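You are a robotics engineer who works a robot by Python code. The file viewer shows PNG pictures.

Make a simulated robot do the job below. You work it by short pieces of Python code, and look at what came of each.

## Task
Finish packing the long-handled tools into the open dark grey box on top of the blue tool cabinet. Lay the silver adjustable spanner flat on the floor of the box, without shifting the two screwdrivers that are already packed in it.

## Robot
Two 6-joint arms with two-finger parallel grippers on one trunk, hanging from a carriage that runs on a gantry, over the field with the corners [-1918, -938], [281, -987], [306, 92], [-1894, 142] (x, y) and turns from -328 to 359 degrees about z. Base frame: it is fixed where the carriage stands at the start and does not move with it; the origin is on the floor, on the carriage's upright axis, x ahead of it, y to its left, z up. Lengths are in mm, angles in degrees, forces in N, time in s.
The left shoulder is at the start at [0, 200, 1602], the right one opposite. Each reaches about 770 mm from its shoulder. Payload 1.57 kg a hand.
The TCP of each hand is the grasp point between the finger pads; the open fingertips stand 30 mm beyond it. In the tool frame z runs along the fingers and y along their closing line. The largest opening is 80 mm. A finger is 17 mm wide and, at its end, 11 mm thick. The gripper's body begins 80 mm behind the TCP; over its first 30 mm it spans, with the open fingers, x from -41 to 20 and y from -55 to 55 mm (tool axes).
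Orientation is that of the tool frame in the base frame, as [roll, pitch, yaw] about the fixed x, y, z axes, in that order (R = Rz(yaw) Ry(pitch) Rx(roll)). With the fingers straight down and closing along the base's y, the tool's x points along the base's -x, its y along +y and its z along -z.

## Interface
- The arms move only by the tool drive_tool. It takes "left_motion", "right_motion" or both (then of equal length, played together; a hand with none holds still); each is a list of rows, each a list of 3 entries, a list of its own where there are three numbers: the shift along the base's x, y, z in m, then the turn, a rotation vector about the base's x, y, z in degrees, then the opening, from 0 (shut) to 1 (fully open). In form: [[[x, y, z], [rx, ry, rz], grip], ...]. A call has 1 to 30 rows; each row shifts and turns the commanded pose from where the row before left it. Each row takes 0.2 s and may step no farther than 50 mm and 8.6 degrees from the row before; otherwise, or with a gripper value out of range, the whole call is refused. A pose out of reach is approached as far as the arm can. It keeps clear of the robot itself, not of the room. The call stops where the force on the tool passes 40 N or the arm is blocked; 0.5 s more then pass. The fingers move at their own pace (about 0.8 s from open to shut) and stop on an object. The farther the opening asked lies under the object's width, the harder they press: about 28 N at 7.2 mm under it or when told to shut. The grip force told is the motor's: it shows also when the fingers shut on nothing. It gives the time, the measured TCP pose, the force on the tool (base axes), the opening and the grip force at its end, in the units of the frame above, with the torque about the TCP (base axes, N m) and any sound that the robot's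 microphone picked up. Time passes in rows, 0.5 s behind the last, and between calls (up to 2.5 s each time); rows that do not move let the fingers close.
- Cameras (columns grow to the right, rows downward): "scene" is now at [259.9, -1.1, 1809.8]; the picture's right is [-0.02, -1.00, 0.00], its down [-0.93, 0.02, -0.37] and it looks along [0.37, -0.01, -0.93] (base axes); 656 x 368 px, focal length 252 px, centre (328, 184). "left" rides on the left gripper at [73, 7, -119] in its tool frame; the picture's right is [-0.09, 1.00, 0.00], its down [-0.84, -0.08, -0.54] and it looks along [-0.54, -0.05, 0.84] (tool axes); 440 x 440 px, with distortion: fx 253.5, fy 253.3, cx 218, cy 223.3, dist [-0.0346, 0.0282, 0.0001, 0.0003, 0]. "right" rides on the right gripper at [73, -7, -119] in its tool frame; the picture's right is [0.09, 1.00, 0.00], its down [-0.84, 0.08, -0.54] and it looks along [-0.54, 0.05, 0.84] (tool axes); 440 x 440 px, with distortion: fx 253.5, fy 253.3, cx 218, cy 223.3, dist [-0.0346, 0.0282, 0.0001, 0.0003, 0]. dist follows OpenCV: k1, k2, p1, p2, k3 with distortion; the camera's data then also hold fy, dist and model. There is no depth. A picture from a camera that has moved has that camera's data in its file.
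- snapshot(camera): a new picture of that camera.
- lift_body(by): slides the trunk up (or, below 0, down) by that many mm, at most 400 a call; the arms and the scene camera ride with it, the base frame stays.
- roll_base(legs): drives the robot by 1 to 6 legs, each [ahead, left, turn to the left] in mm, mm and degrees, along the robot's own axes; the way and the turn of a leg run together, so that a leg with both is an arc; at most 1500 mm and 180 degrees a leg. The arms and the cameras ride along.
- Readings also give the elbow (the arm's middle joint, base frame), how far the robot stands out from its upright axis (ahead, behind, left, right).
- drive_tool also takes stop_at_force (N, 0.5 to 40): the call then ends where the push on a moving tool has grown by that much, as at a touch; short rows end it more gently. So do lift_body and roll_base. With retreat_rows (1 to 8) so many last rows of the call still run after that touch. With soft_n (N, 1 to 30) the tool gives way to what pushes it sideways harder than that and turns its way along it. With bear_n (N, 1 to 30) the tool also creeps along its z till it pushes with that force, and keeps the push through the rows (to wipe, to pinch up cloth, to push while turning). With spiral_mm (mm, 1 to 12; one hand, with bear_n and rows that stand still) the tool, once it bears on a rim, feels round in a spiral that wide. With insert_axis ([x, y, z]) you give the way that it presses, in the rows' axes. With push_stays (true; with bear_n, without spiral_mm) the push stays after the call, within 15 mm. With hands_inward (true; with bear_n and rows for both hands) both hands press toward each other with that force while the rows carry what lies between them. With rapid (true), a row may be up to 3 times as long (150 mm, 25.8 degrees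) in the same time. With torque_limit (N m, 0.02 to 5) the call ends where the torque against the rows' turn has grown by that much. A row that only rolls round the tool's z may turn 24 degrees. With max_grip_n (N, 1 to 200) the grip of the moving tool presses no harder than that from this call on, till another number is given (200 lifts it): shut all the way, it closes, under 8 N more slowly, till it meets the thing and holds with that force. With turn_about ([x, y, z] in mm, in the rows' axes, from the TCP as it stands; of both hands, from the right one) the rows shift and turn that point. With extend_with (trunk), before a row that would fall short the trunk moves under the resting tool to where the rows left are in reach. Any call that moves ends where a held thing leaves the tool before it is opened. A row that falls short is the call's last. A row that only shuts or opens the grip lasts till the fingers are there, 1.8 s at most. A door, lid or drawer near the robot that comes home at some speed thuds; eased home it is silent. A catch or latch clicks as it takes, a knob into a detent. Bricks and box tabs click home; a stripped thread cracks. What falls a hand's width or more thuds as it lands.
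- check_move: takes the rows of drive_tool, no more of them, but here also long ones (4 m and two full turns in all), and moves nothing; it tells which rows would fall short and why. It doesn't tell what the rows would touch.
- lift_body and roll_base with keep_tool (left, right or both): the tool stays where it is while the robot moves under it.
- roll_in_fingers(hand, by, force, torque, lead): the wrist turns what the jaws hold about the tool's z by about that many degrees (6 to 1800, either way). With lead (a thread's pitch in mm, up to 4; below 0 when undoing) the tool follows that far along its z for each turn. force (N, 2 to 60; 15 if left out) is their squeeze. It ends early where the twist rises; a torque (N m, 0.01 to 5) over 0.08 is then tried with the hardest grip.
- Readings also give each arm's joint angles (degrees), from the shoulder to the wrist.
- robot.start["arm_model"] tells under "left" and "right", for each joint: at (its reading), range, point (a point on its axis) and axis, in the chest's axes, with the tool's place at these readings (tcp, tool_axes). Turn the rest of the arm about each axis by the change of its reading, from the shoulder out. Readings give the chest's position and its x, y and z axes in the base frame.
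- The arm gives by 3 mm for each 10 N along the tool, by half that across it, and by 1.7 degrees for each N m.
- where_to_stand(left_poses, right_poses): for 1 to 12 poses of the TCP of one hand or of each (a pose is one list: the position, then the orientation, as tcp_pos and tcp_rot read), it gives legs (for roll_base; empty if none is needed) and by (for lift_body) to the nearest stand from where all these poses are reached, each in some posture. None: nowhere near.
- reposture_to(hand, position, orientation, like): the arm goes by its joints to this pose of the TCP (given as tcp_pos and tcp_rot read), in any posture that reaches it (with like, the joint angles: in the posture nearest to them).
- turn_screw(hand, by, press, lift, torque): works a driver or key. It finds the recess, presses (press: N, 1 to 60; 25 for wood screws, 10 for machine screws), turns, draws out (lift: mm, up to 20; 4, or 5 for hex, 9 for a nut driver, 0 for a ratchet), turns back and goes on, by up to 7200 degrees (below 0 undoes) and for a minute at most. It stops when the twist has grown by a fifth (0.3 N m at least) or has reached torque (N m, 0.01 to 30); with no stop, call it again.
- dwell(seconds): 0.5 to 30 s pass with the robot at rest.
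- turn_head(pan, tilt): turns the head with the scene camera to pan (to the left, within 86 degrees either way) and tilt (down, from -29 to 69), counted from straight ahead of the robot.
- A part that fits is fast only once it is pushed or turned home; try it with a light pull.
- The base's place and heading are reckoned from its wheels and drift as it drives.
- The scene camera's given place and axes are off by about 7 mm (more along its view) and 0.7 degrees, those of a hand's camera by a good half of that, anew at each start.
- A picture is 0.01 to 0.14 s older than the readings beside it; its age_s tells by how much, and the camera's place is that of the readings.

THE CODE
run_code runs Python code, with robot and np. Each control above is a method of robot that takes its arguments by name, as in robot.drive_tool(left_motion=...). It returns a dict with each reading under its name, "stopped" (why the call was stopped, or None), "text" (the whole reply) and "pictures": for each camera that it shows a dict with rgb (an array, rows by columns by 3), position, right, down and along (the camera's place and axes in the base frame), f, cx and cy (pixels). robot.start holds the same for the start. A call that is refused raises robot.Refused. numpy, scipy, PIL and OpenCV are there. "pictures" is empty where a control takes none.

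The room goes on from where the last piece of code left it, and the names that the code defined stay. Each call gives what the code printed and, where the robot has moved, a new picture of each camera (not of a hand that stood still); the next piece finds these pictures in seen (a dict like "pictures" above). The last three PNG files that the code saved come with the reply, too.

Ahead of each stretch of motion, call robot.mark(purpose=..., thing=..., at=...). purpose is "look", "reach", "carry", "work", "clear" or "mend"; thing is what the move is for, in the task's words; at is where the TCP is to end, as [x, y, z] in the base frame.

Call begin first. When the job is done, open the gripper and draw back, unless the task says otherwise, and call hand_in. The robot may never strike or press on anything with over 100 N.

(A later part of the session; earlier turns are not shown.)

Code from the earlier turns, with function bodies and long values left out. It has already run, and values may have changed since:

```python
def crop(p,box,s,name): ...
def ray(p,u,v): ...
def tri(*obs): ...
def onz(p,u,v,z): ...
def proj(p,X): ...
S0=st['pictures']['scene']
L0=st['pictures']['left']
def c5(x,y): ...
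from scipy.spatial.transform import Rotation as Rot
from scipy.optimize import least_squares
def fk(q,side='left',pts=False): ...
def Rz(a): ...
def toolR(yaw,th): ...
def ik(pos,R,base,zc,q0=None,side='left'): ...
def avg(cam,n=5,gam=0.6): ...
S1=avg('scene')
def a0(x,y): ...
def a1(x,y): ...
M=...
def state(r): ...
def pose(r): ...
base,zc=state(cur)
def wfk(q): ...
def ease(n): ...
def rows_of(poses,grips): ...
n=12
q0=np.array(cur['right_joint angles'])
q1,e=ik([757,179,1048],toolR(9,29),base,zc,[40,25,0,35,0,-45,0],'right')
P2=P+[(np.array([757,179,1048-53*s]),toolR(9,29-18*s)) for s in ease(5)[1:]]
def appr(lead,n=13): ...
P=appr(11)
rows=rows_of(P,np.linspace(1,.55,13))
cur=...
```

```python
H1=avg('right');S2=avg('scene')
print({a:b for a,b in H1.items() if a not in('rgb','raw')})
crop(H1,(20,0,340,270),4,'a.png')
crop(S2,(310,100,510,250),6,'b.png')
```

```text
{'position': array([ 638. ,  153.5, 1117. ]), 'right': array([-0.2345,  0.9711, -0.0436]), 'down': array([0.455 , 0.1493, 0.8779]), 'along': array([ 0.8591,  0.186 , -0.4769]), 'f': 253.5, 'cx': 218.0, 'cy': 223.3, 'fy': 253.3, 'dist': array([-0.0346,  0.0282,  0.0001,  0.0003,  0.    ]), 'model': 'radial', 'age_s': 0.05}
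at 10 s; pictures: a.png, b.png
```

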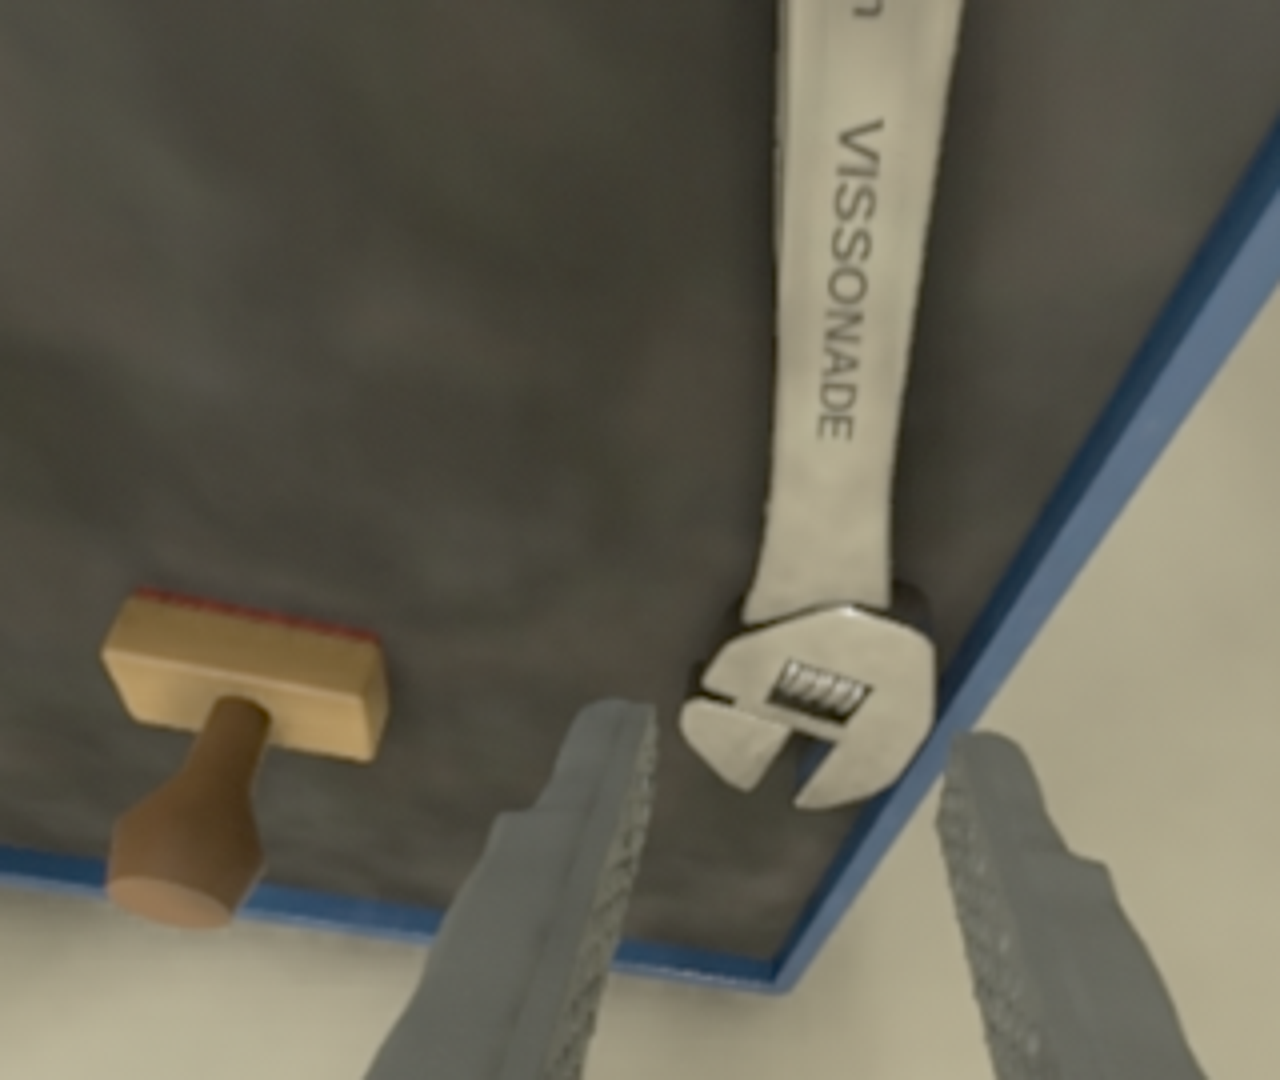

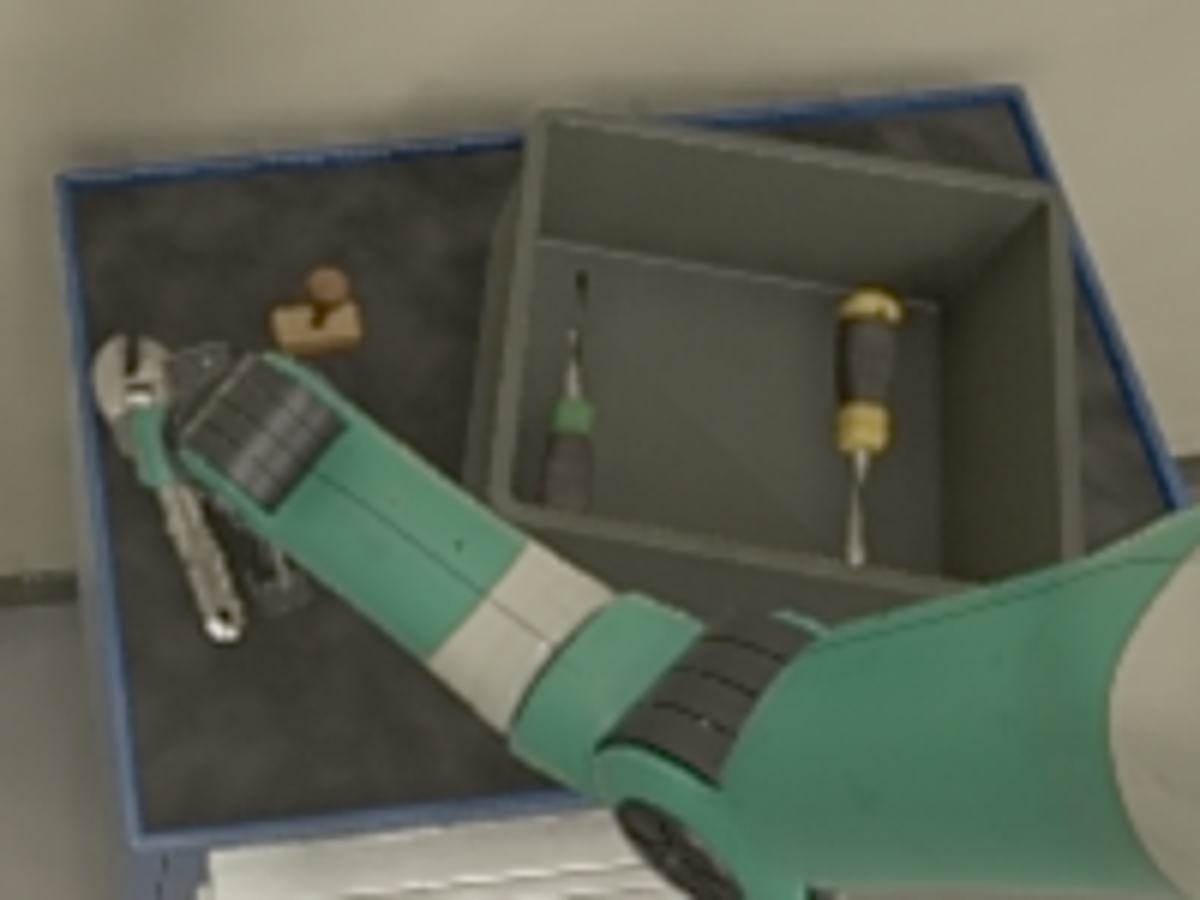

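```python
def h1(x,y): return (20+x/4-.5,y/4-.5)
T1,R1=pose(cur)
for x in (-8.5,0,8.5):
  print(x,[((proj(H1,T1+R1@[x,y,30])[0]+.5-[20,0])*4).round() for y in (-33,-22,22,33)])
print('BL',tri((H1,*h1(790,992)),(S0,*a0(82,101)),(S1,*a1(57,176))),tri((H1,*h1(790,992)),(L0,245.8,320.8)))
print('worm',tri((H1,*h1(818,690)),(S0,*a0(115,311)),(S1,*a1(139,397))),tri((H1,*h1(818,690)),(L0,232,314.5)))
print('knob',tri((H1,*h1(170,900)),(S0,*a0(295,213)),(S1,*a1(326,285))))
for z in (965,972,980):
  print(z)
  for a,b in [((790,2),(963,2)),((782,200),(933,215)),((777,400),(903,412)),((770,500),(892,512)),((745,618),(890,605))]:
    A,B=onz(H1,*h1(*a),z),onz(H1,*h1(*b),z);print('  ',((A+B)/2).round(1),np.linalg.norm(A-B).round(1))
  print('  tips',onz(H1,*h1(797,803),z+4),onz(H1,*h1(748,790),z+4),'worm',onz(H1,*h1(818,690),z+4))
crop(L0,(120,265,270,350),8,'a.png')
```

```text
-8.5 [array([585., 809.]), array([650., 814.]), array([910., 836.]), array([973., 841.])]
0 [array([584., 763.]), array([651., 769.]), array([917., 791.]), array([983., 797.])]
8.5 [array([583., 715.]), array([652., 721.]), array([926., 744.]), array([993., 750.])]
BL (array([966.3, 217.9, 974.4]), [6.8, 5.9, 1.1]) (array([971.6, 226.5, 972.2]), [0.5, 0.5])
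worm (array([794. , 185. , 981.2]), [5.3, 6.4, 1.3]) (array([798.6, 191.8, 978.9]), [0.7, 0.7])
knob (array([ 834.8,   65.6, 1026.6]), [6.3, 4.8, 2.7])
965
   [690.3 169.4 965. ] 20.7
   [712.8 173.9 965. ] 21.3
   [743.2 180.  965. ] 21.1
   [763.5 184.  965. ] 22.7
   [790.4 188.3 965. ] 30.5
  tips [855.1 200.1 969. ] [853.  186.5 969. ] worm [809.8 193.8 969. ]
972
   [688.  168.7 972. ] 19.8
   [709.4 173.  972. ] 20.3
   [738.4 178.8 972. ] 20.2
   [757.8 182.6 972. ] 21.6
   [783.4 186.7 972. ] 29.0
  tips [844.8 197.9 976. ] [842.9 185.  976. ] worm [801.6 191.9 976. ]
980
   [685.2 167.9 980. ] 18.7
   [705.4 171.9 980. ] 19.2
   [732.8 177.4 980. ] 19.1
   [751.2 181.  980. ] 20.4
   [775.3 184.9 980. ] 27.5
  tips [833.1 195.4 984. ] [831.2 183.2 984. ] worm [792.3 189.7 984. ]
at 10 s; pictures: a.png
```

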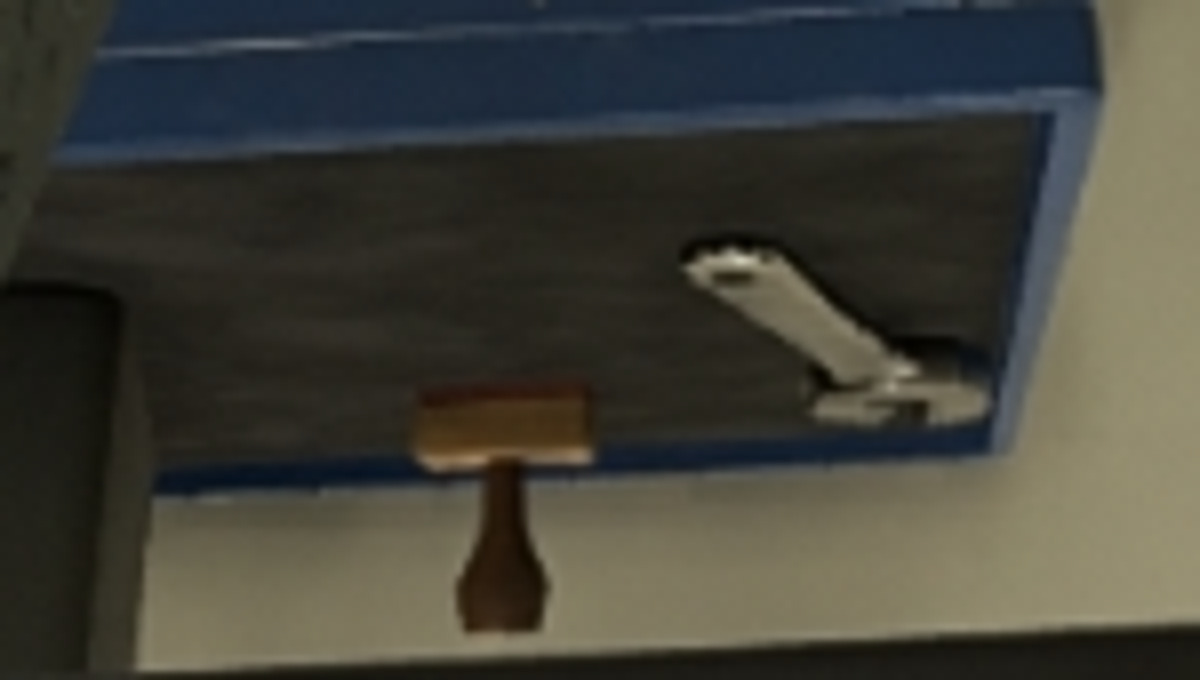

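```python
base,zc=state(cur)
def tcp_at(tip,z,yaw,th):
    R=toolR(yaw,th);p=np.array([tip[0],tip[1],0.])-R@[0,0,27];p[2]=z;return p,R
G=(755,179.8);YG=11.2
def blend(A,B,ss):
    w=Rot.from_matrix(B[1]@A[1].T).as_rotvec()
    return [(A[0]+(B[0]-A[0])*s,Rot.from_rotvec(w*s).as_matrix()@A[1]) for s in ss]
P=blend(pose(cur),tcp_at(G,1007,YG,15),ease(5))
Pg=[P[-1]]+[tcp_at(G,z,YG,np.interp(z,[997,1007],[11,15])) for z in np.arange(1005.5,984,-1.5)]
for p,R in P+Pg[1::3]: print(p.round(1),ik(p,R,base,zc,[40,25,0,35,0,-45,0],'right'))
t=robot.check_move(right_motion=rows_of(P+Pg[1:],[.55]*30))['text'];print(t)
if t.startswith('every'):
    robot.mark(purpose="reach",thing="silver adjustable spanner",at=[750,179,995])
    cur=robot.drive_tool(right_motion=rows_of(P,[.55]*5))
def show(r): print({k:r[k] for k in ('stopped','right_tcp_pos','right_tcp_rot','right_force','right_moment','right_width','right_grasp_force','right_joint angles','chest position')},[l for l in r['text'].split('\n') if 'sound' in l.lower() or 'hear' in l.lower() or 'mean' in l.lower()])
show(cur)
```

```text
[ 758.7  178.  1047.1] (array([ 31.5,   2.2,   0. ,  73.5, -16.2, -50.6,  34.2]), 0.0)
[ 757.6  178.  1042.9] (array([ 31.9,   3.1,   0. ,  72.1, -15. , -51.1,  33. ]), 0.0)
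[ 755.   178.2 1033. ] (array([ 32.8,   5.2,   0. ,  68.3, -12.4, -52.1,  30.3]), 0.0)
[ 751.9  178.3 1021.1] (array([ 33.8,   8.2,   0. ,  62.8,  -9.6, -53. ,  27.4]), 0.0)
[ 749.2  178.4 1011.2] (array([ 34.6,  11.1,   0. ,  57.1,  -7.5, -53.2,  25.2]), 0.0)
[ 748.1  178.4 1007. ] (array([ 34.9,  12.5,   0. ,  54.4,  -6.6, -53. ,  24.3]), 0.0)
[ 748.4  178.5 1005.5] (array([ 35.1,  13.3,   0. ,  53. ,  -6.3, -52.9,  24. ]), 0.0)
[ 749.2  178.7 1001. ] (array([ 35.6,  15.7,   0. ,  48.5,  -5.5, -52.4,  23.2]), 0.0)
[749.9 178.8 996.5] (array([ 36. ,  18.2,   0. ,  43.4,  -4.8, -51.3,  22.5]), 0.0)
[749.9 178.8 992. ] (array([ 36. ,  19.4,   0. ,  40.1,  -4.9, -49.2,  22.7]), 0.0)
[749.9 178.8 987.5] (array([ 36. ,  20.7,   0. ,  36.4,  -5.1, -46.8,  23. ]), 0.0)
every row is in reach
{'stopped': None, 'right_tcp_pos': [747.4, 179.7, 1008.2], 'right_tcp_rot': [-179.8, 15.3, -168.8], 'right_force': [-0.8, -1.0, 0.0], 'right_moment': [0.0, -0.03, 0.0], 'right_width': 43.9, 'right_grasp_force': 0.0, 'right_joint angles': [34.4, 12.1, 0.0, 55.4, -7.2, -53.4, 25.2], 'chest position': [252.0, 84.5, 1635.8]} []
at 12 s; pictures: scene, right
```

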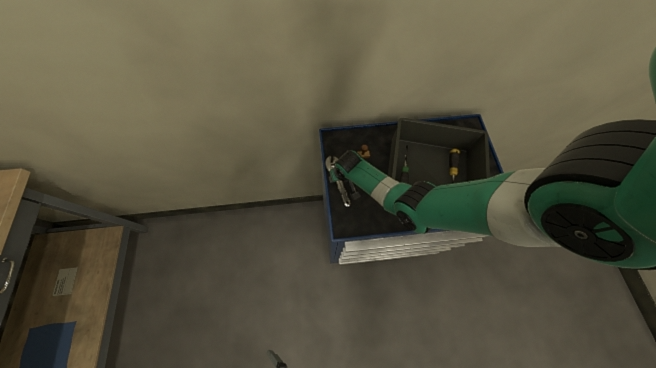

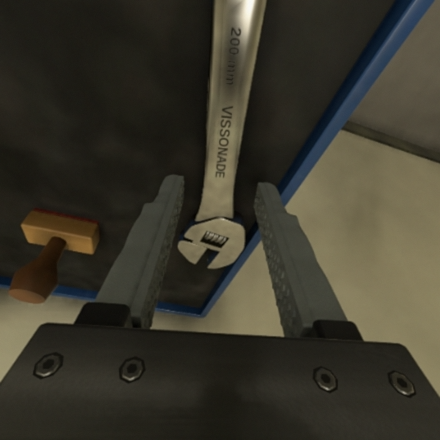

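```python
H2=avg('right')
rows=rows_of(Pg,[.55]*30)+[[[0,0,0.002],[0,0,0],.55]]
cur=robot.drive_tool(right_motion=rows,stop_at_force=4,retreat_rows=1)
show(cur);print(cur['text'][:400])
```

```text
{'stopped': None, 'right_tcp_pos': [748.7, 178.7, 993.8], 'right_tcp_rot': [-179.7, 11.1, -168.8], 'right_force': [0.4, 0.6, 0.2], 'right_moment': [0.0, 0.01, -0.01], 'right_width': 43.9, 'right_grasp_force': 0.0, 'right_joint angles': [35.4, 18.9, 0.0, 41.4, -5.4, -50.1, 23.6], 'chest position': [252.0, 84.5, 1635.8]} []
time_s: 16.0
left_tcp_pos: [193.7, 456.0, 1035.1]
left_tcp_rot: [-180.0, 28.7, -112.9]
left_force: [-0.1, -0.2, -1.0]
left_moment: [0.0, 0.0, 0.03]
left_width: 80.1
left_grasp_force: 0.1
left_joint angles: [0.0, -6.8, 0.0, 80.3, 0.0, -44.8, 0.0]
left_elbow: [69.2, 159.1, 1331.6]
right_tcp_pos: [748.7, 178.7, 993.8]
right_tcp_rot: [-179.7, 11.1, -168.8]
right_force: [0.4, 0.6, 0.2]
right_moment: [0
at 16 s; pictures: scene, right
```

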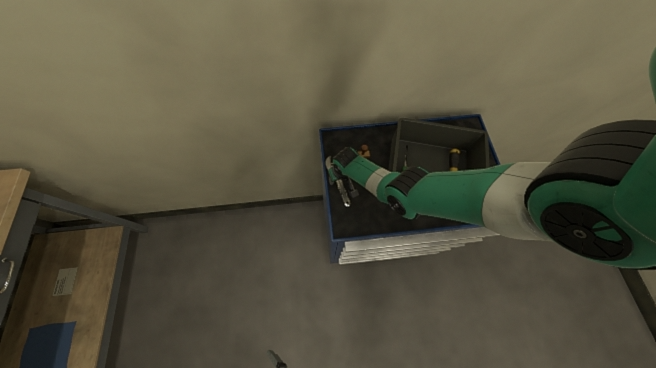

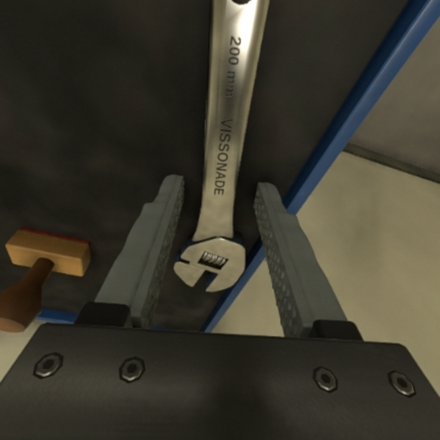

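```python
print(cur['text'][400:])
H3=avg('right');crop(H3,(140,0,320,320),4,'a.png')
print(tri((H1,*h1(818,690)),(H3,213,260.5)),tri((H1,*h1(797,803)),(H3,205.5,290)),tri((H1,*h1(835,437)),(H3,218.5,194)))
```

```text
.0, 0.01, -0.01]
right_width: 43.9
right_grasp_force: 0.0
right_joint angles: [35.4, 18.9, 0.0, 41.4, -5.4, -50.1, 23.6]
right_elbow: [548.1, 75.3, 1361.2]
right joints allow a turn about the tool's z of: [150.0, -190.0]
a touch in row 14; it went on from row 16
trunk travel left (down, up): [-635.0, 1.0]
robot x, y, heading: [251.7, 83.1, 67.2]
stands out: [343.0, 94.0, 263.0, 449.0]
chest position: [252.0, 84.5, 1635.8]
chest axes: [[0.3894, 0.921, 0.0], [-0.921, 0.3894, 0.0], [0.0, 0.0, 1.0]]
head pan, tilt: [-74.9, 68.7]
(array([ 740.1,  176.8, 1029.4]), [0.6, 0.6]) (array([ 792.6,  186. , 1011.8]), [0.7, 0.7]) (array([739.2, 177.8, 981.1]), [1.4, 1.4])
at 16 s; pictures: a.png
```

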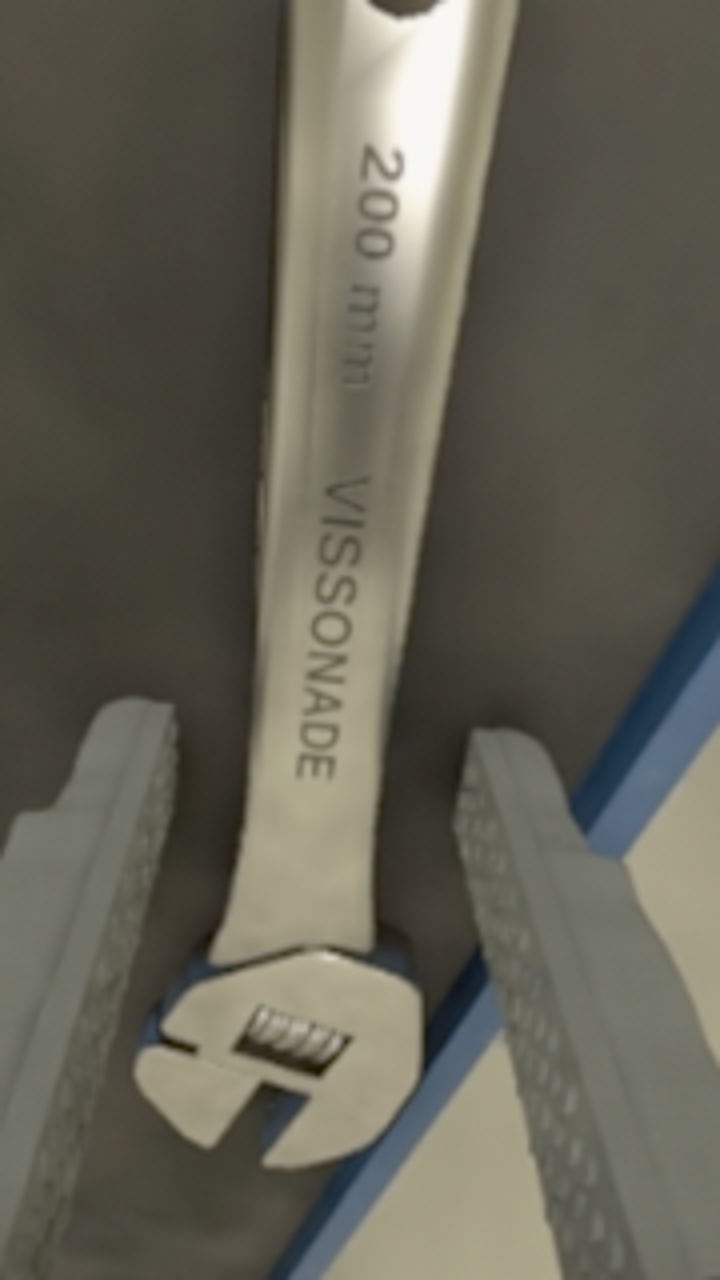

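```python
cur=robot.drive_tool(right_motion=[[[0,0,-0.0007],[0,0,0],.42],[[0,0,0],[0,0,0],0]])
show(cur)
GP=pose(cur)
H4=avg('right');crop(H4,(140,0,320,320),4,'a.png')
```

```text
{'stopped': None, 'right_tcp_pos': [749.3, 178.9, 992.4], 'right_tcp_rot': [-179.6, 11.1, -168.8], 'right_force': [-0.1, -0.9, 0.3], 'right_moment': [-0.01, 0.01, -0.02], 'right_width': 20.7, 'right_grasp_force': 28.1, 'right_joint angles': [35.4, 19.0, 0.0, 40.9, -5.5, -49.8, 23.6], 'chest position': [252.0, 84.4, 1635.8]} []
at 17 s; pictures: scene, right, a.png
```

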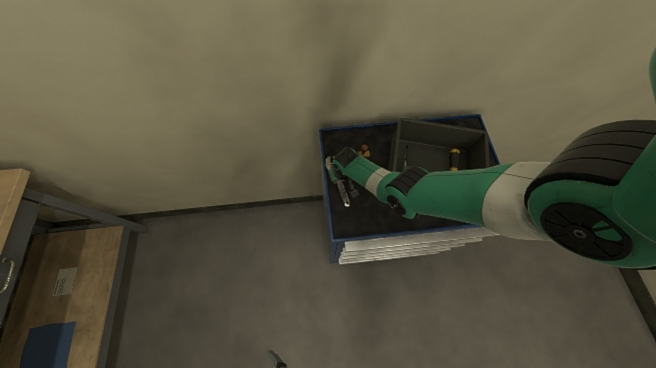

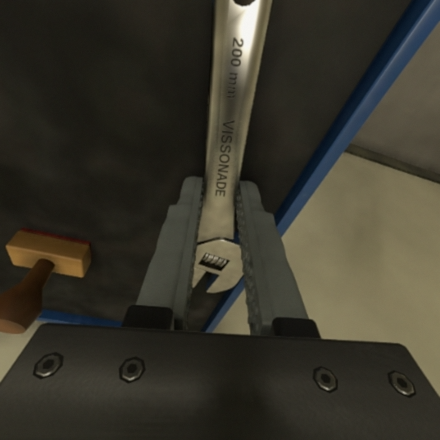

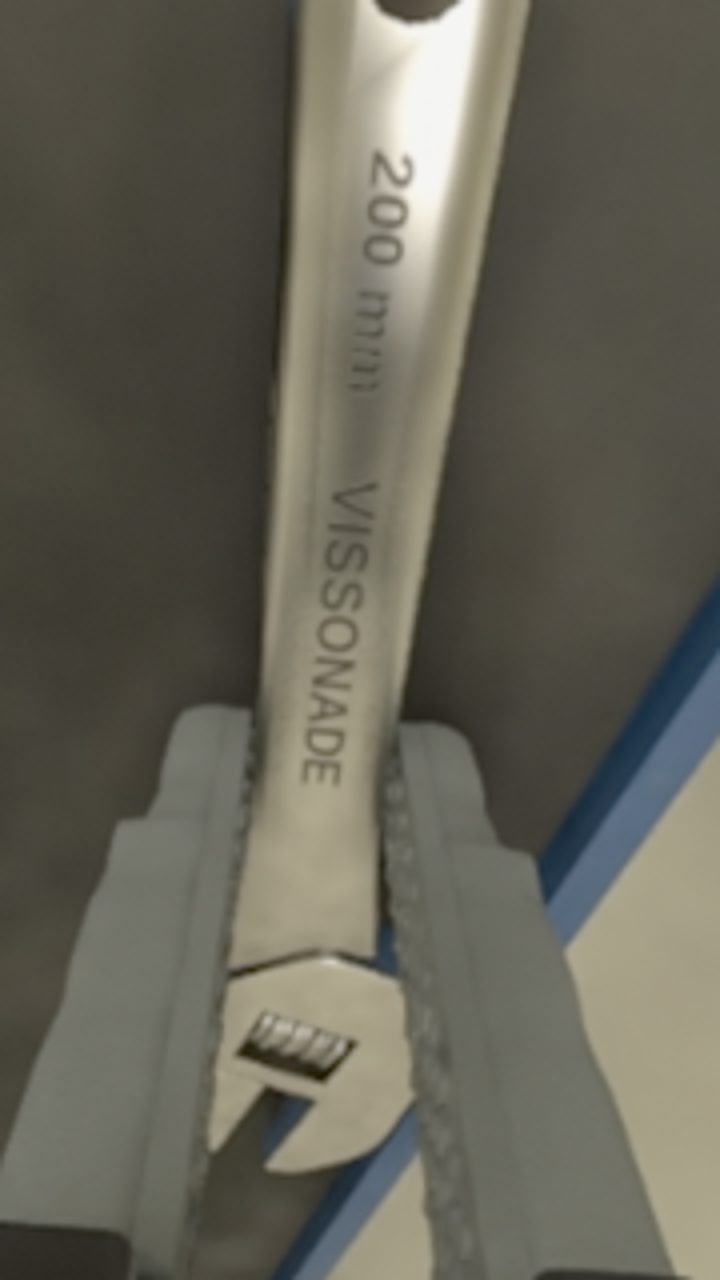

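```python
def h4(x,y): return (140+x/4-.5,y/4-.5)
print('tip',onz(H4,*h4(268,1168),975),'hole edge',onz(H4,*h4(417,22),968),'worm',onz(H4,*h4(295,1047),975),'head sides',onz(H3,*h4(135,1070),975),onz(H3,*h4(424,1040),975))
P=blend(GP,tcp_at((757,178),1022,YG,19),ease(5))
print([ik(p,R,base,zc,[40,25,0,35,0,-45,0],'right')[0][5] for p,R in P])
robot.mark(purpose="carry",thing="silver adjustable spanner",at=[752,-171,996])
cur=robot.drive_tool(right_motion=rows_of(P,[0]*5));show(cur)
H5=avg('right');crop(H5,(140,0,320,320),4,'a.png')
```

```text
tip [855.  198.5 975. ] hole edge [661.  162.7 968. ] worm [810.3 192.4 975. ] head sides [826.8 165.  975. ] [799.6 216.8 975. ]
[np.float64(-49.5), np.float64(-50.6), np.float64(-52.4), np.float64(-53.6), np.float64(-54.2), np.float64(-54.3)]
{'stopped': None, 'right_tcp_pos': [748.2, 176.2, 1022.7], 'right_tcp_rot': [179.5, 18.9, -169.0], 'right_force': [0.3, -0.1, -3.6], 'right_moment': [-0.01, 0.03, 0.05], 'right_width': 20.7, 'right_grasp_force': 28.2, 'right_joint angles': [34.4, 7.6, 0.0, 64.3, -8.0, -54.3, 25.3], 'chest position': [251.9, 84.5, 1635.8]} []
at 19 s; pictures: scene, right, a.png
```

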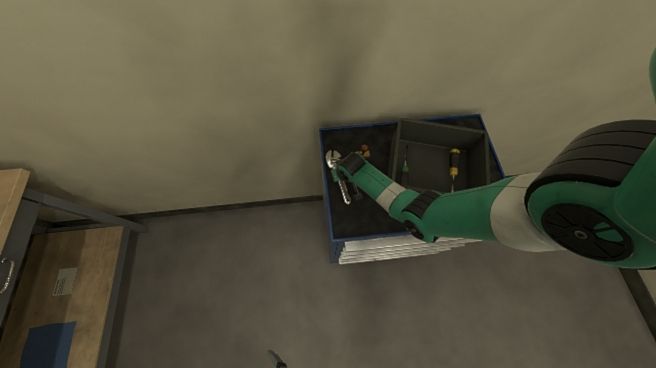

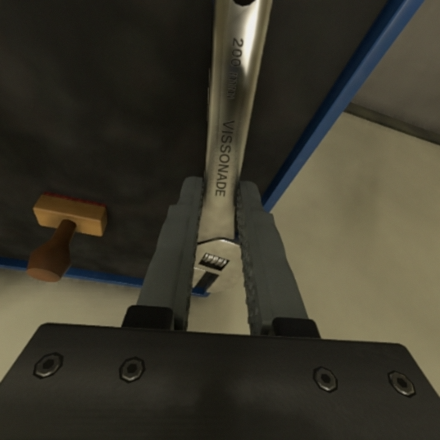

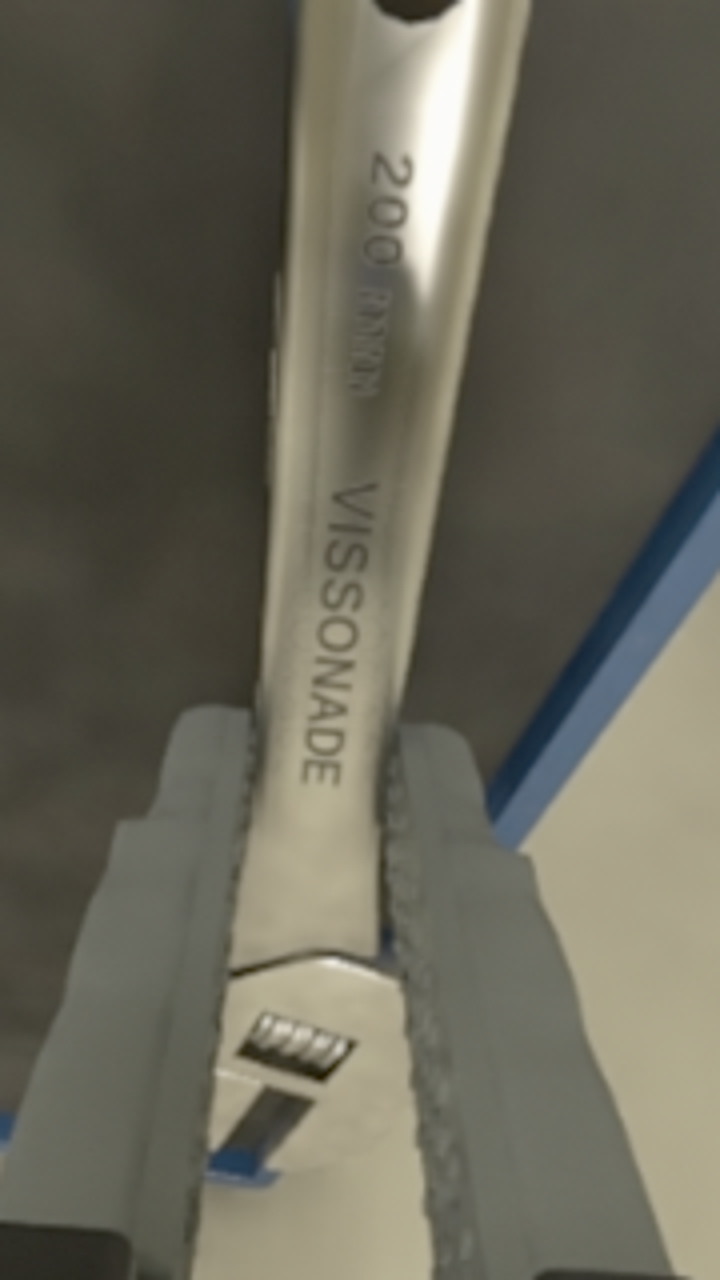

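```python
def l8(x,y): return (120+x/8-.5,265+y/8-.5)
def corr(p,e,drift=None):
    A=np.stack([p['right'],p['down'],p['along']],1);pos=p['position']+A@e[:3]
    A=A@Rot.from_rotvec(e[3:6],degrees=True).as_matrix()
    if drift is not None:
        D=Rz(drift[2]);pos=D@pos+[drift[0],drift[1],0];A=D@A
    q=dict(p);q.update(position=pos,right=A[:,0],down=A[:,1],along=A[:,2]);return q
views={'S0':(S0,'s',1),'S1':(S1,'s',0),'L0':(L0,'l',1),'H1':(H1,'r',0),'H3':(H3,'r',0),'H2':(H2,'r',0)}
obs=[]
for k in ('BL','BR','gtip','green','yel','worm','knob','rimFL','rimFR','rimNL','floorFR'):
    obs+=[('S0',k,a0(*M[k][0]),.4),('S1',k,a1(*M[k][1]),.4)]
obs+=[('S0','rimNR',a0(925,574),.4),('S0','floorFL',a0(508,201),.4),('S0','FL',a0(14,724),.5),('S1','FL',a1(135,843),.5),('L0','FL',l8(1100,90),.7),
 ('S0','end',a0(151,551),.4),('S1','end',a1(229,643),.4),('L0','end',l8(722,245),1),('S0','yend',a0(849,297),.4),('S1','yend',a1(870,305),.4),
 ('H1','BL',h1(790,992),.7),('L0','BL',l8(1010,456),.7),('H2','BL',(204.5,316.5),1),('H1','worm',h1(818,690),.7),('H3','worm',h4(291,1041),.7),('H2','worm',(214.5,239.5),1),('L0','worm',l8(897,403),1),
 ('H1','knob',h1(170,900),1),('L0','knob',l8(502,631),.7),('H1','st1',h1(103,650),.7),('H1','st2',h1(360,700),.7),('L0','st1',l8(416,458),.7),('L0','st2',l8(594,448),.7),('H3','st1',(6,243),1),('H3','st2',(82,259),1),
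 ('H1','sb2',h1(378,636),.7),('L0','sb2',l8(588,381),.7),('H1','jaw',h1(797,803),.7),('H3','jaw',h4(265,1163),.7),('S0','jaw',a0(107,255),.6),('S1','jaw',a1(121,337),.6)]
free=['BL','BR','FL','gtip','green','yel','yend','worm','knob','end','st1','st2','sb2','jaw']
def boxpts(b):
    cx,cy,yaw,a,w,zr,zf,t=b;B=Rz(yaw);o={}
    for n,(i,j) in dict(FL=(1,1),FR=(1,-1),NL=(-1,1),NR=(-1,-1)).items():
        o['rim'+n]=B@[i*(a+t),j*(w+t),zr]+[cx,cy,0];o['floor'+n]=B@[i*a,j*w,zf]+[cx,cy,0]
    return o
def unpack(x):
    E=dict(s=x[:6],l=x[6:12],r=x[12:18]);dr=x[18:21];b=x[21:29]
    pts=boxpts(b);pts.update({k:x[29+3*i:32+3*i] for i,k in enumerate(free)})
    V={k:corr(p,E[c],dr if d else None) for k,(p,c,d) in views.items()}
    return E,dr,b,pts,V
extra=lambda x,E,b,pts,V:[]
def res(x):
    E,dr,b,pts,V=unpack(x);o=[]
    for v,k,uv,s in obs: o+=list((proj(V[v],pts[k])[0]-uv)/s)
    o+=list(E['s']/[4,4,6,.45,.45,.45])+list(E['l']/[2.5,2.5,3.5,.3,.3,.3])+list(E['r']/[2.5,2.5,3.5,.3,.3,.3])+list(dr/[4,4,.5])
    o+=[(pts['sb2'][2]-961)/1.5,(b[6]-966)/3,(pts['worm'][2]-974.5)/2,(pts['end'][2]-968)/2,(pts['BL'][2]-pts['BR'][2])/.5,(pts['BL'][2]-pts['FL'][2])/.5]
    o+=list((proj(V['H1'],T1+R1@[8.5,0,30])[0]-h1(803,719))/[.7,1.5])
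    return np.array(o+list(extra(x,E,b,pts,V)))
x0=np.r_[np.zeros(21),[730,-168,-19,120,140,1085,966,6],np.concatenate([tri(*[(views[v][0],*uv) for v,kk,uv,s in obs if kk==k])[0] for k in free])]
sol=least_squares(res,x0,loss='soft_l1');E,dr,b,pts,V=unpack(sol.x)
sd=np.sqrt(np.diag(np.linalg.inv(sol.jac.T@sol.jac)))
np.set_printoptions(suppress=True,precision=1)
print(E,dr,'\nbox',b,sd[21:29],np.sqrt(np.mean(sol.fun**2)))
for k,v in pts.items(): print(k,v)
print('len',np.linalg.norm(pts['jaw']-pts['end']))
```

```text
{'s': array([-0.6, -2.2, -1.6,  0.4, -0.4, -0.1]), 'l': array([-1.2, -0.8,  2.6,  0.1, -0.1,  0. ]), 'r': array([-1.2,  0.3,  7.2, -0.2, -0.3, -0. ])} [-0.9 -0.   0.1] 
box [ 736.2 -165.   -18.5  121.2  142.2 1088.9  967.     7.1] [2.9 2.5 0.3 1.9 1.7 2.9 2.9 1.7] 0.5085703293797948
rimFL [ 905.3  -64.1 1088.9]
floorFL [896.3 -68.6 967. ]
rimFR [ 810.6 -347.3 1088.9]
floorFR [ 806.1 -338.3  967. ]
rimNL [ 661.8   17.3 1088.9]
floorNL [666.3   8.3 967. ]
rimNR [ 567.1 -265.9 1088.9]
floorNR [ 576.2 -261.4  967. ]
BL [982.7 225.1 969.7]
BR [ 964.4 -450.8  969.7]
FL [530.2 233.6 969.8]
gtip [ 861.7 -112.2  969.3]
green [753.7 -74.7 983.4]
yel [ 721.9 -253.1  982.3]
yend [ 803.2 -282.   986.6]
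worm [808.  190.8 975.2]
knob [ 843.3   70.5 1027.2]
end [640.8 159.6 966.8]
st1 [831.3  46.1 979.1]
st2 [832.7  96.9 979.4]
sb2 [833.9  95.7 960.6]
jaw [851.7 196.9 974.6]
len 214.3177665815065
at 19 s; pictures: none, as the robot has not moved
```

```python
from scipy.interpolate import CubicSpline,PchipInterpolator
from scipy.optimize import brentq
import itertools
base,zc=state(cur)
ax=Rz(YG)[:,0];ay=Rz(YG)[:,1];g0=np.array([754.5,180,0])
sp=[g0+ax*s+ay*w+[0,0,z] for s in np.linspace(-116,40,9) for w in(-11,11) for z in (961,969)]
sp+=[g0+ax*(64+35*np.cos(a))+ay*(-3+28*np.sin(a))+[0,0,z] for a in np.linspace(0,6.283,16,endpoint=False) for z in (961,975)]
SP=(np.array(sp)-GP[0])@GP[1]
cr,cd,ca=np.array([.09,1,0]),np.array([-.84,.08,-.54]),np.array([-.54,.05,.84])
CAM=np.array([[73,-7,-119]+cr*i+cd*j-ca*k for i in(-21,0,21) for j in np.linspace(-21,21,5) for k in np.linspace(0,23,6)])
BODY=np.array([[x,y,z] for x in(-41,20) for y in(-55,0,55) for z in(-80,-110)]+[[x,y,30] for x in(-8.5,8.5) for y in(-33,33)],float)
def clear(p,R,pts_,b):
    W=pts_@R.T+p;U=(W-[b[0],b[1],0])@Rz(b[2]);a,w,zr=b[3],b[4],b[5];t=15;d=[]
    for lo,hi in [((a,-w-t),(a+t,w+t)),((-a-t,-w-t),(-a,w+t)),((-a-t,w),(a+t,w+t)),((-a-t,-w-t),(a+t,-w))]:
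        lo=np.r_[lo,900];hi=np.r_[hi,zr];d.append(np.linalg.norm(np.maximum(0,np.maximum(lo-U,U-hi)),axis=1).min())
    return round(float(min(d)),1)
def boxxy(u,v,b): return (Rz(b[2])@[u,v,0])[:2]+b[:2]
qs=[60,5,0,70,0,-50,0]
def th_for(tip,z,yaw,q6): return brentq(lambda th:ik(*tcp_at(tip,z,yaw,th),base,zc,qs,'right')[0][5]-q6,9,70,xtol=.1)
END=boxxy(13,0,b);print(END)
K=[(757,178,1022.7,11),(761,168,1110,11),(770,105,1190,8),(775,5,1215,-1),(764,-100,1195,-12),(752,-155,1140,-17.5),(END[0],END[1],1085,b[2])]
K=np.array(K);TH=[18.9]+[th_for(k[:2],k[2],k[3],-52.5) for k in K[1:]];print(TH)
K=np.c_[K,TH];s=np.r_[0,np.cumsum(np.linalg.norm(np.diff(K[:,:3],axis=0),axis=1))];cs=CubicSpline(s/s[-1],K,bc_type='natural')
n=27
P=[tcp_at(k[:2],k[2],k[3],k[4]) for k in cs(ease(n))];P[0]=pose(cur)
for p,R in P: print(p,ik(p,R,base,zc,qs,'right')[0],clear(p,R,SP,b),clear(p,R,CAM,b),clear(p,R,BODY,b),(SP@R.T+p)[:,2].min().round())
rows=rows_of(P,[0]*n);print(max(np.linalg.norm(x[0]) for x in rows),max(np.linalg.norm(x[1]) for x in rows))
print(robot.check_move(right_motion=rows)['text'])
```

```text
[ 748.6 -169.1]
[18.9, 39.16459661574241, 48.25032197450864, 49.59301443779101, 48.031475884871654, 41.66425487097534, 33.292409074600364]
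[ 748.2  176.2 1022.7] [ 34.6   7.5   0.   64.5  -7.8 -54.4  25. ] 118.4 98.4 99.6 976.0
[ 748.2  176.3 1024.9] [ 34.1   7.1   0.   65.5  -8.8 -54.7  25.9] 118.5 99.4 100.1 978.0
[ 747.8  176.  1031.2] [ 33.6   5.4   0.   68.8  -9.7 -55.   26.7] 118.4 99.6 99.1 981.0
[ 747.   175.6 1041.3] [ 32.8   2.9   0.   73.6 -11.1 -55.   27.8] 118.2 100.1 98.1 987.0
[ 746.1  174.9 1054.9] [ 31.8  -0.2   0.   79.2 -13.2 -54.7  29.5] 117.8 101.0 97.8 994.0
[ 745.2  173.3 1071.4] [ 30.7  -3.5   0.   85.1 -15.8 -54.1  31.4] 116.8 102.1 98.6 1004.0
[ 744.5  170.1 1090.5] [ 29.7  -6.8   0.   91.  -18.6 -53.2  33.3] 114.5 103.3 101.0 1016.0
[ 744.3  164.2 1111.4] [ 29.3 -10.1   0.   96.9 -21.1 -52.5  34.5] 109.9 104.0 105.2 1031.0
[ 744.9  154.3 1133.5] [ 30.2 -13.2   0.  102.8 -22.3 -52.1  34. ] 101.6 104.8 111.7 1049.0
[ 746.3  139.9 1155.4] [ 32.6 -16.    0.  108.7 -21.8 -52.1  31.4] 89.3 107.0 120.2 1067.0
[ 748.2  121.2 1175.6] [ 36.6 -18.4   0.  114.2 -19.7 -52.3  27.1] 73.4 111.6 113.5 1085.0
[ 750.4   98.5 1192.2] [ 42.  -20.4   0.  118.8 -16.3 -52.5  21.8] 57.6 118.1 107.5 1100.0
[ 752.5   72.7 1204. ] [ 48.6 -21.9   0.  122.2 -12.2 -52.6  16. ] 42.1 124.7 102.2 1111.0
[ 754.    44.7 1211.2] [ 56.  -22.8   0.  124.3  -7.7 -52.5  10. ] 31.5 128.9 99.0 1118.0
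[ 754.6   15.5 1214.5] [ 63.8 -23.3   0.  125.3  -3.1 -52.5   4. ] 32.1 130.6 99.7 1121.0
[ 753.7  -13.7 1215. ] [ 71.5 -23.4   0.  125.4   1.4 -52.5  -1.7] 32.7 130.0 102.2 1122.0
[ 751.5  -42.  1212.6] [ 78.9 -23.1   0.  124.8   5.5 -52.4  -7.1] 38.9 126.8 97.7 1119.0
[ 748.5  -68.6 1206.5] [ 85.7 -22.4   0.  123.1   9.1 -52.5 -11.8] 41.6 120.9 92.3 1114.0
[ 744.9  -92.8 1196.6] [ 91.5 -21.2   0.  120.6  11.9 -52.5 -15.9] 38.6 112.5 89.1 1105.0
[ 741.2 -114.2 1182.9] [ 96.2 -19.6   0.  117.1  13.9 -52.5 -19.1] 34.6 101.7 89.0 1093.0
[ 737.9 -131.6 1166.7] [ 99.6 -17.8   0.  113.1  15.  -52.5 -21.3] 33.1 89.5 91.5 1079.0
[ 735.7 -144.5 1149.4] [101.8 -15.7   0.  108.7  15.2 -52.5 -22.5] 32.2 77.2 95.4 1064.0
[ 734.5 -152.9 1132.3] [102.9 -13.6   0.  104.4  14.7 -52.5 -22.9] 30.7 65.7 99.3 1050.0
[ 734.1 -157.9 1116.6] [103.2 -11.7   0.  100.3  13.9 -52.6 -22.9] 29.1 55.5 93.6 1038.0
[ 734.2 -161.  1103.4] [103.2  -9.9   0.   96.7  13.1 -52.6 -22.6] 27.6 47.0 86.6 1028.0
[ 734.3 -162.9 1093.4] [103.2  -8.6   0.   93.9  12.5 -52.6 -22.4] 23.3 40.7 81.9 1020.0
[ 734.5 -164.  1087.2] [103.1  -7.7   0.   92.   12.1 -52.5 -22.2] 17.5 36.7 79.3 1016.0
[ 734.5 -164.4 1085. ] [103.1  -7.4   0.   91.3  12.  -52.5 -22.2] 15.9 35.3 78.5 1014.0
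0.029383479351825344 4.264517879064784
every row is in reach
at 19 s; pictures: scene
```

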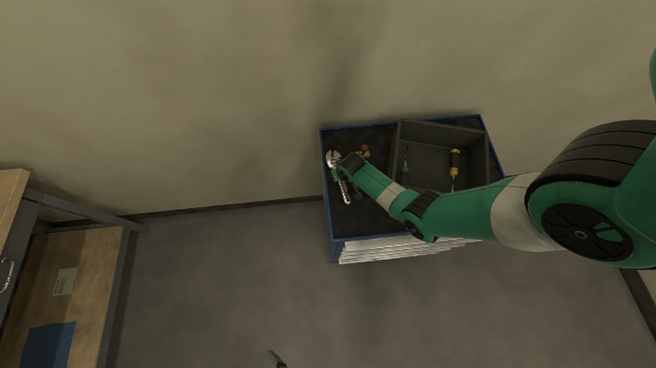

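```python
KK=cs(ease(n));KK[:8,4]+=[0,.4,1.2,1.6,1.6,1.2,.6,0]
P=[tcp_at(k[:2],k[2],k[3],k[4]) for k in KK];P[0]=pose(cur)
rows=rows_of(P,[0]*n);t=robot.check_move(right_motion=rows)['text'];print(t)
if t.startswith('every'):
    robot.mark(purpose="carry",thing="silver adjustable spanner",at=[744,-168,997])
    cur=robot.drive_tool(right_motion=rows);show(cur)
    H6=avg('right');crop(H6,(0,0,440,350),3,'a.png')
    S3=avg('scene');crop(S3,(350,100,530,240),6,'b.png')
```

```text
every row is in reach
{'stopped': None, 'right_tcp_pos': [733.7, -163.4, 1084.5], 'right_tcp_rot': [-179.7, 33.4, 161.6], 'right_force': [0.5, 0.1, -3.9], 'right_moment': [0.03, 0.09, -0.03], 'right_width': 20.7, 'right_grasp_force': 28.0, 'right_joint angles': [102.6, -7.8, 0.0, 91.5, 11.6, -51.9, -21.8], 'chest position': [251.9, 84.5, 1635.8]} []
at 24 s; pictures: scene, right, a.png, b.png
```

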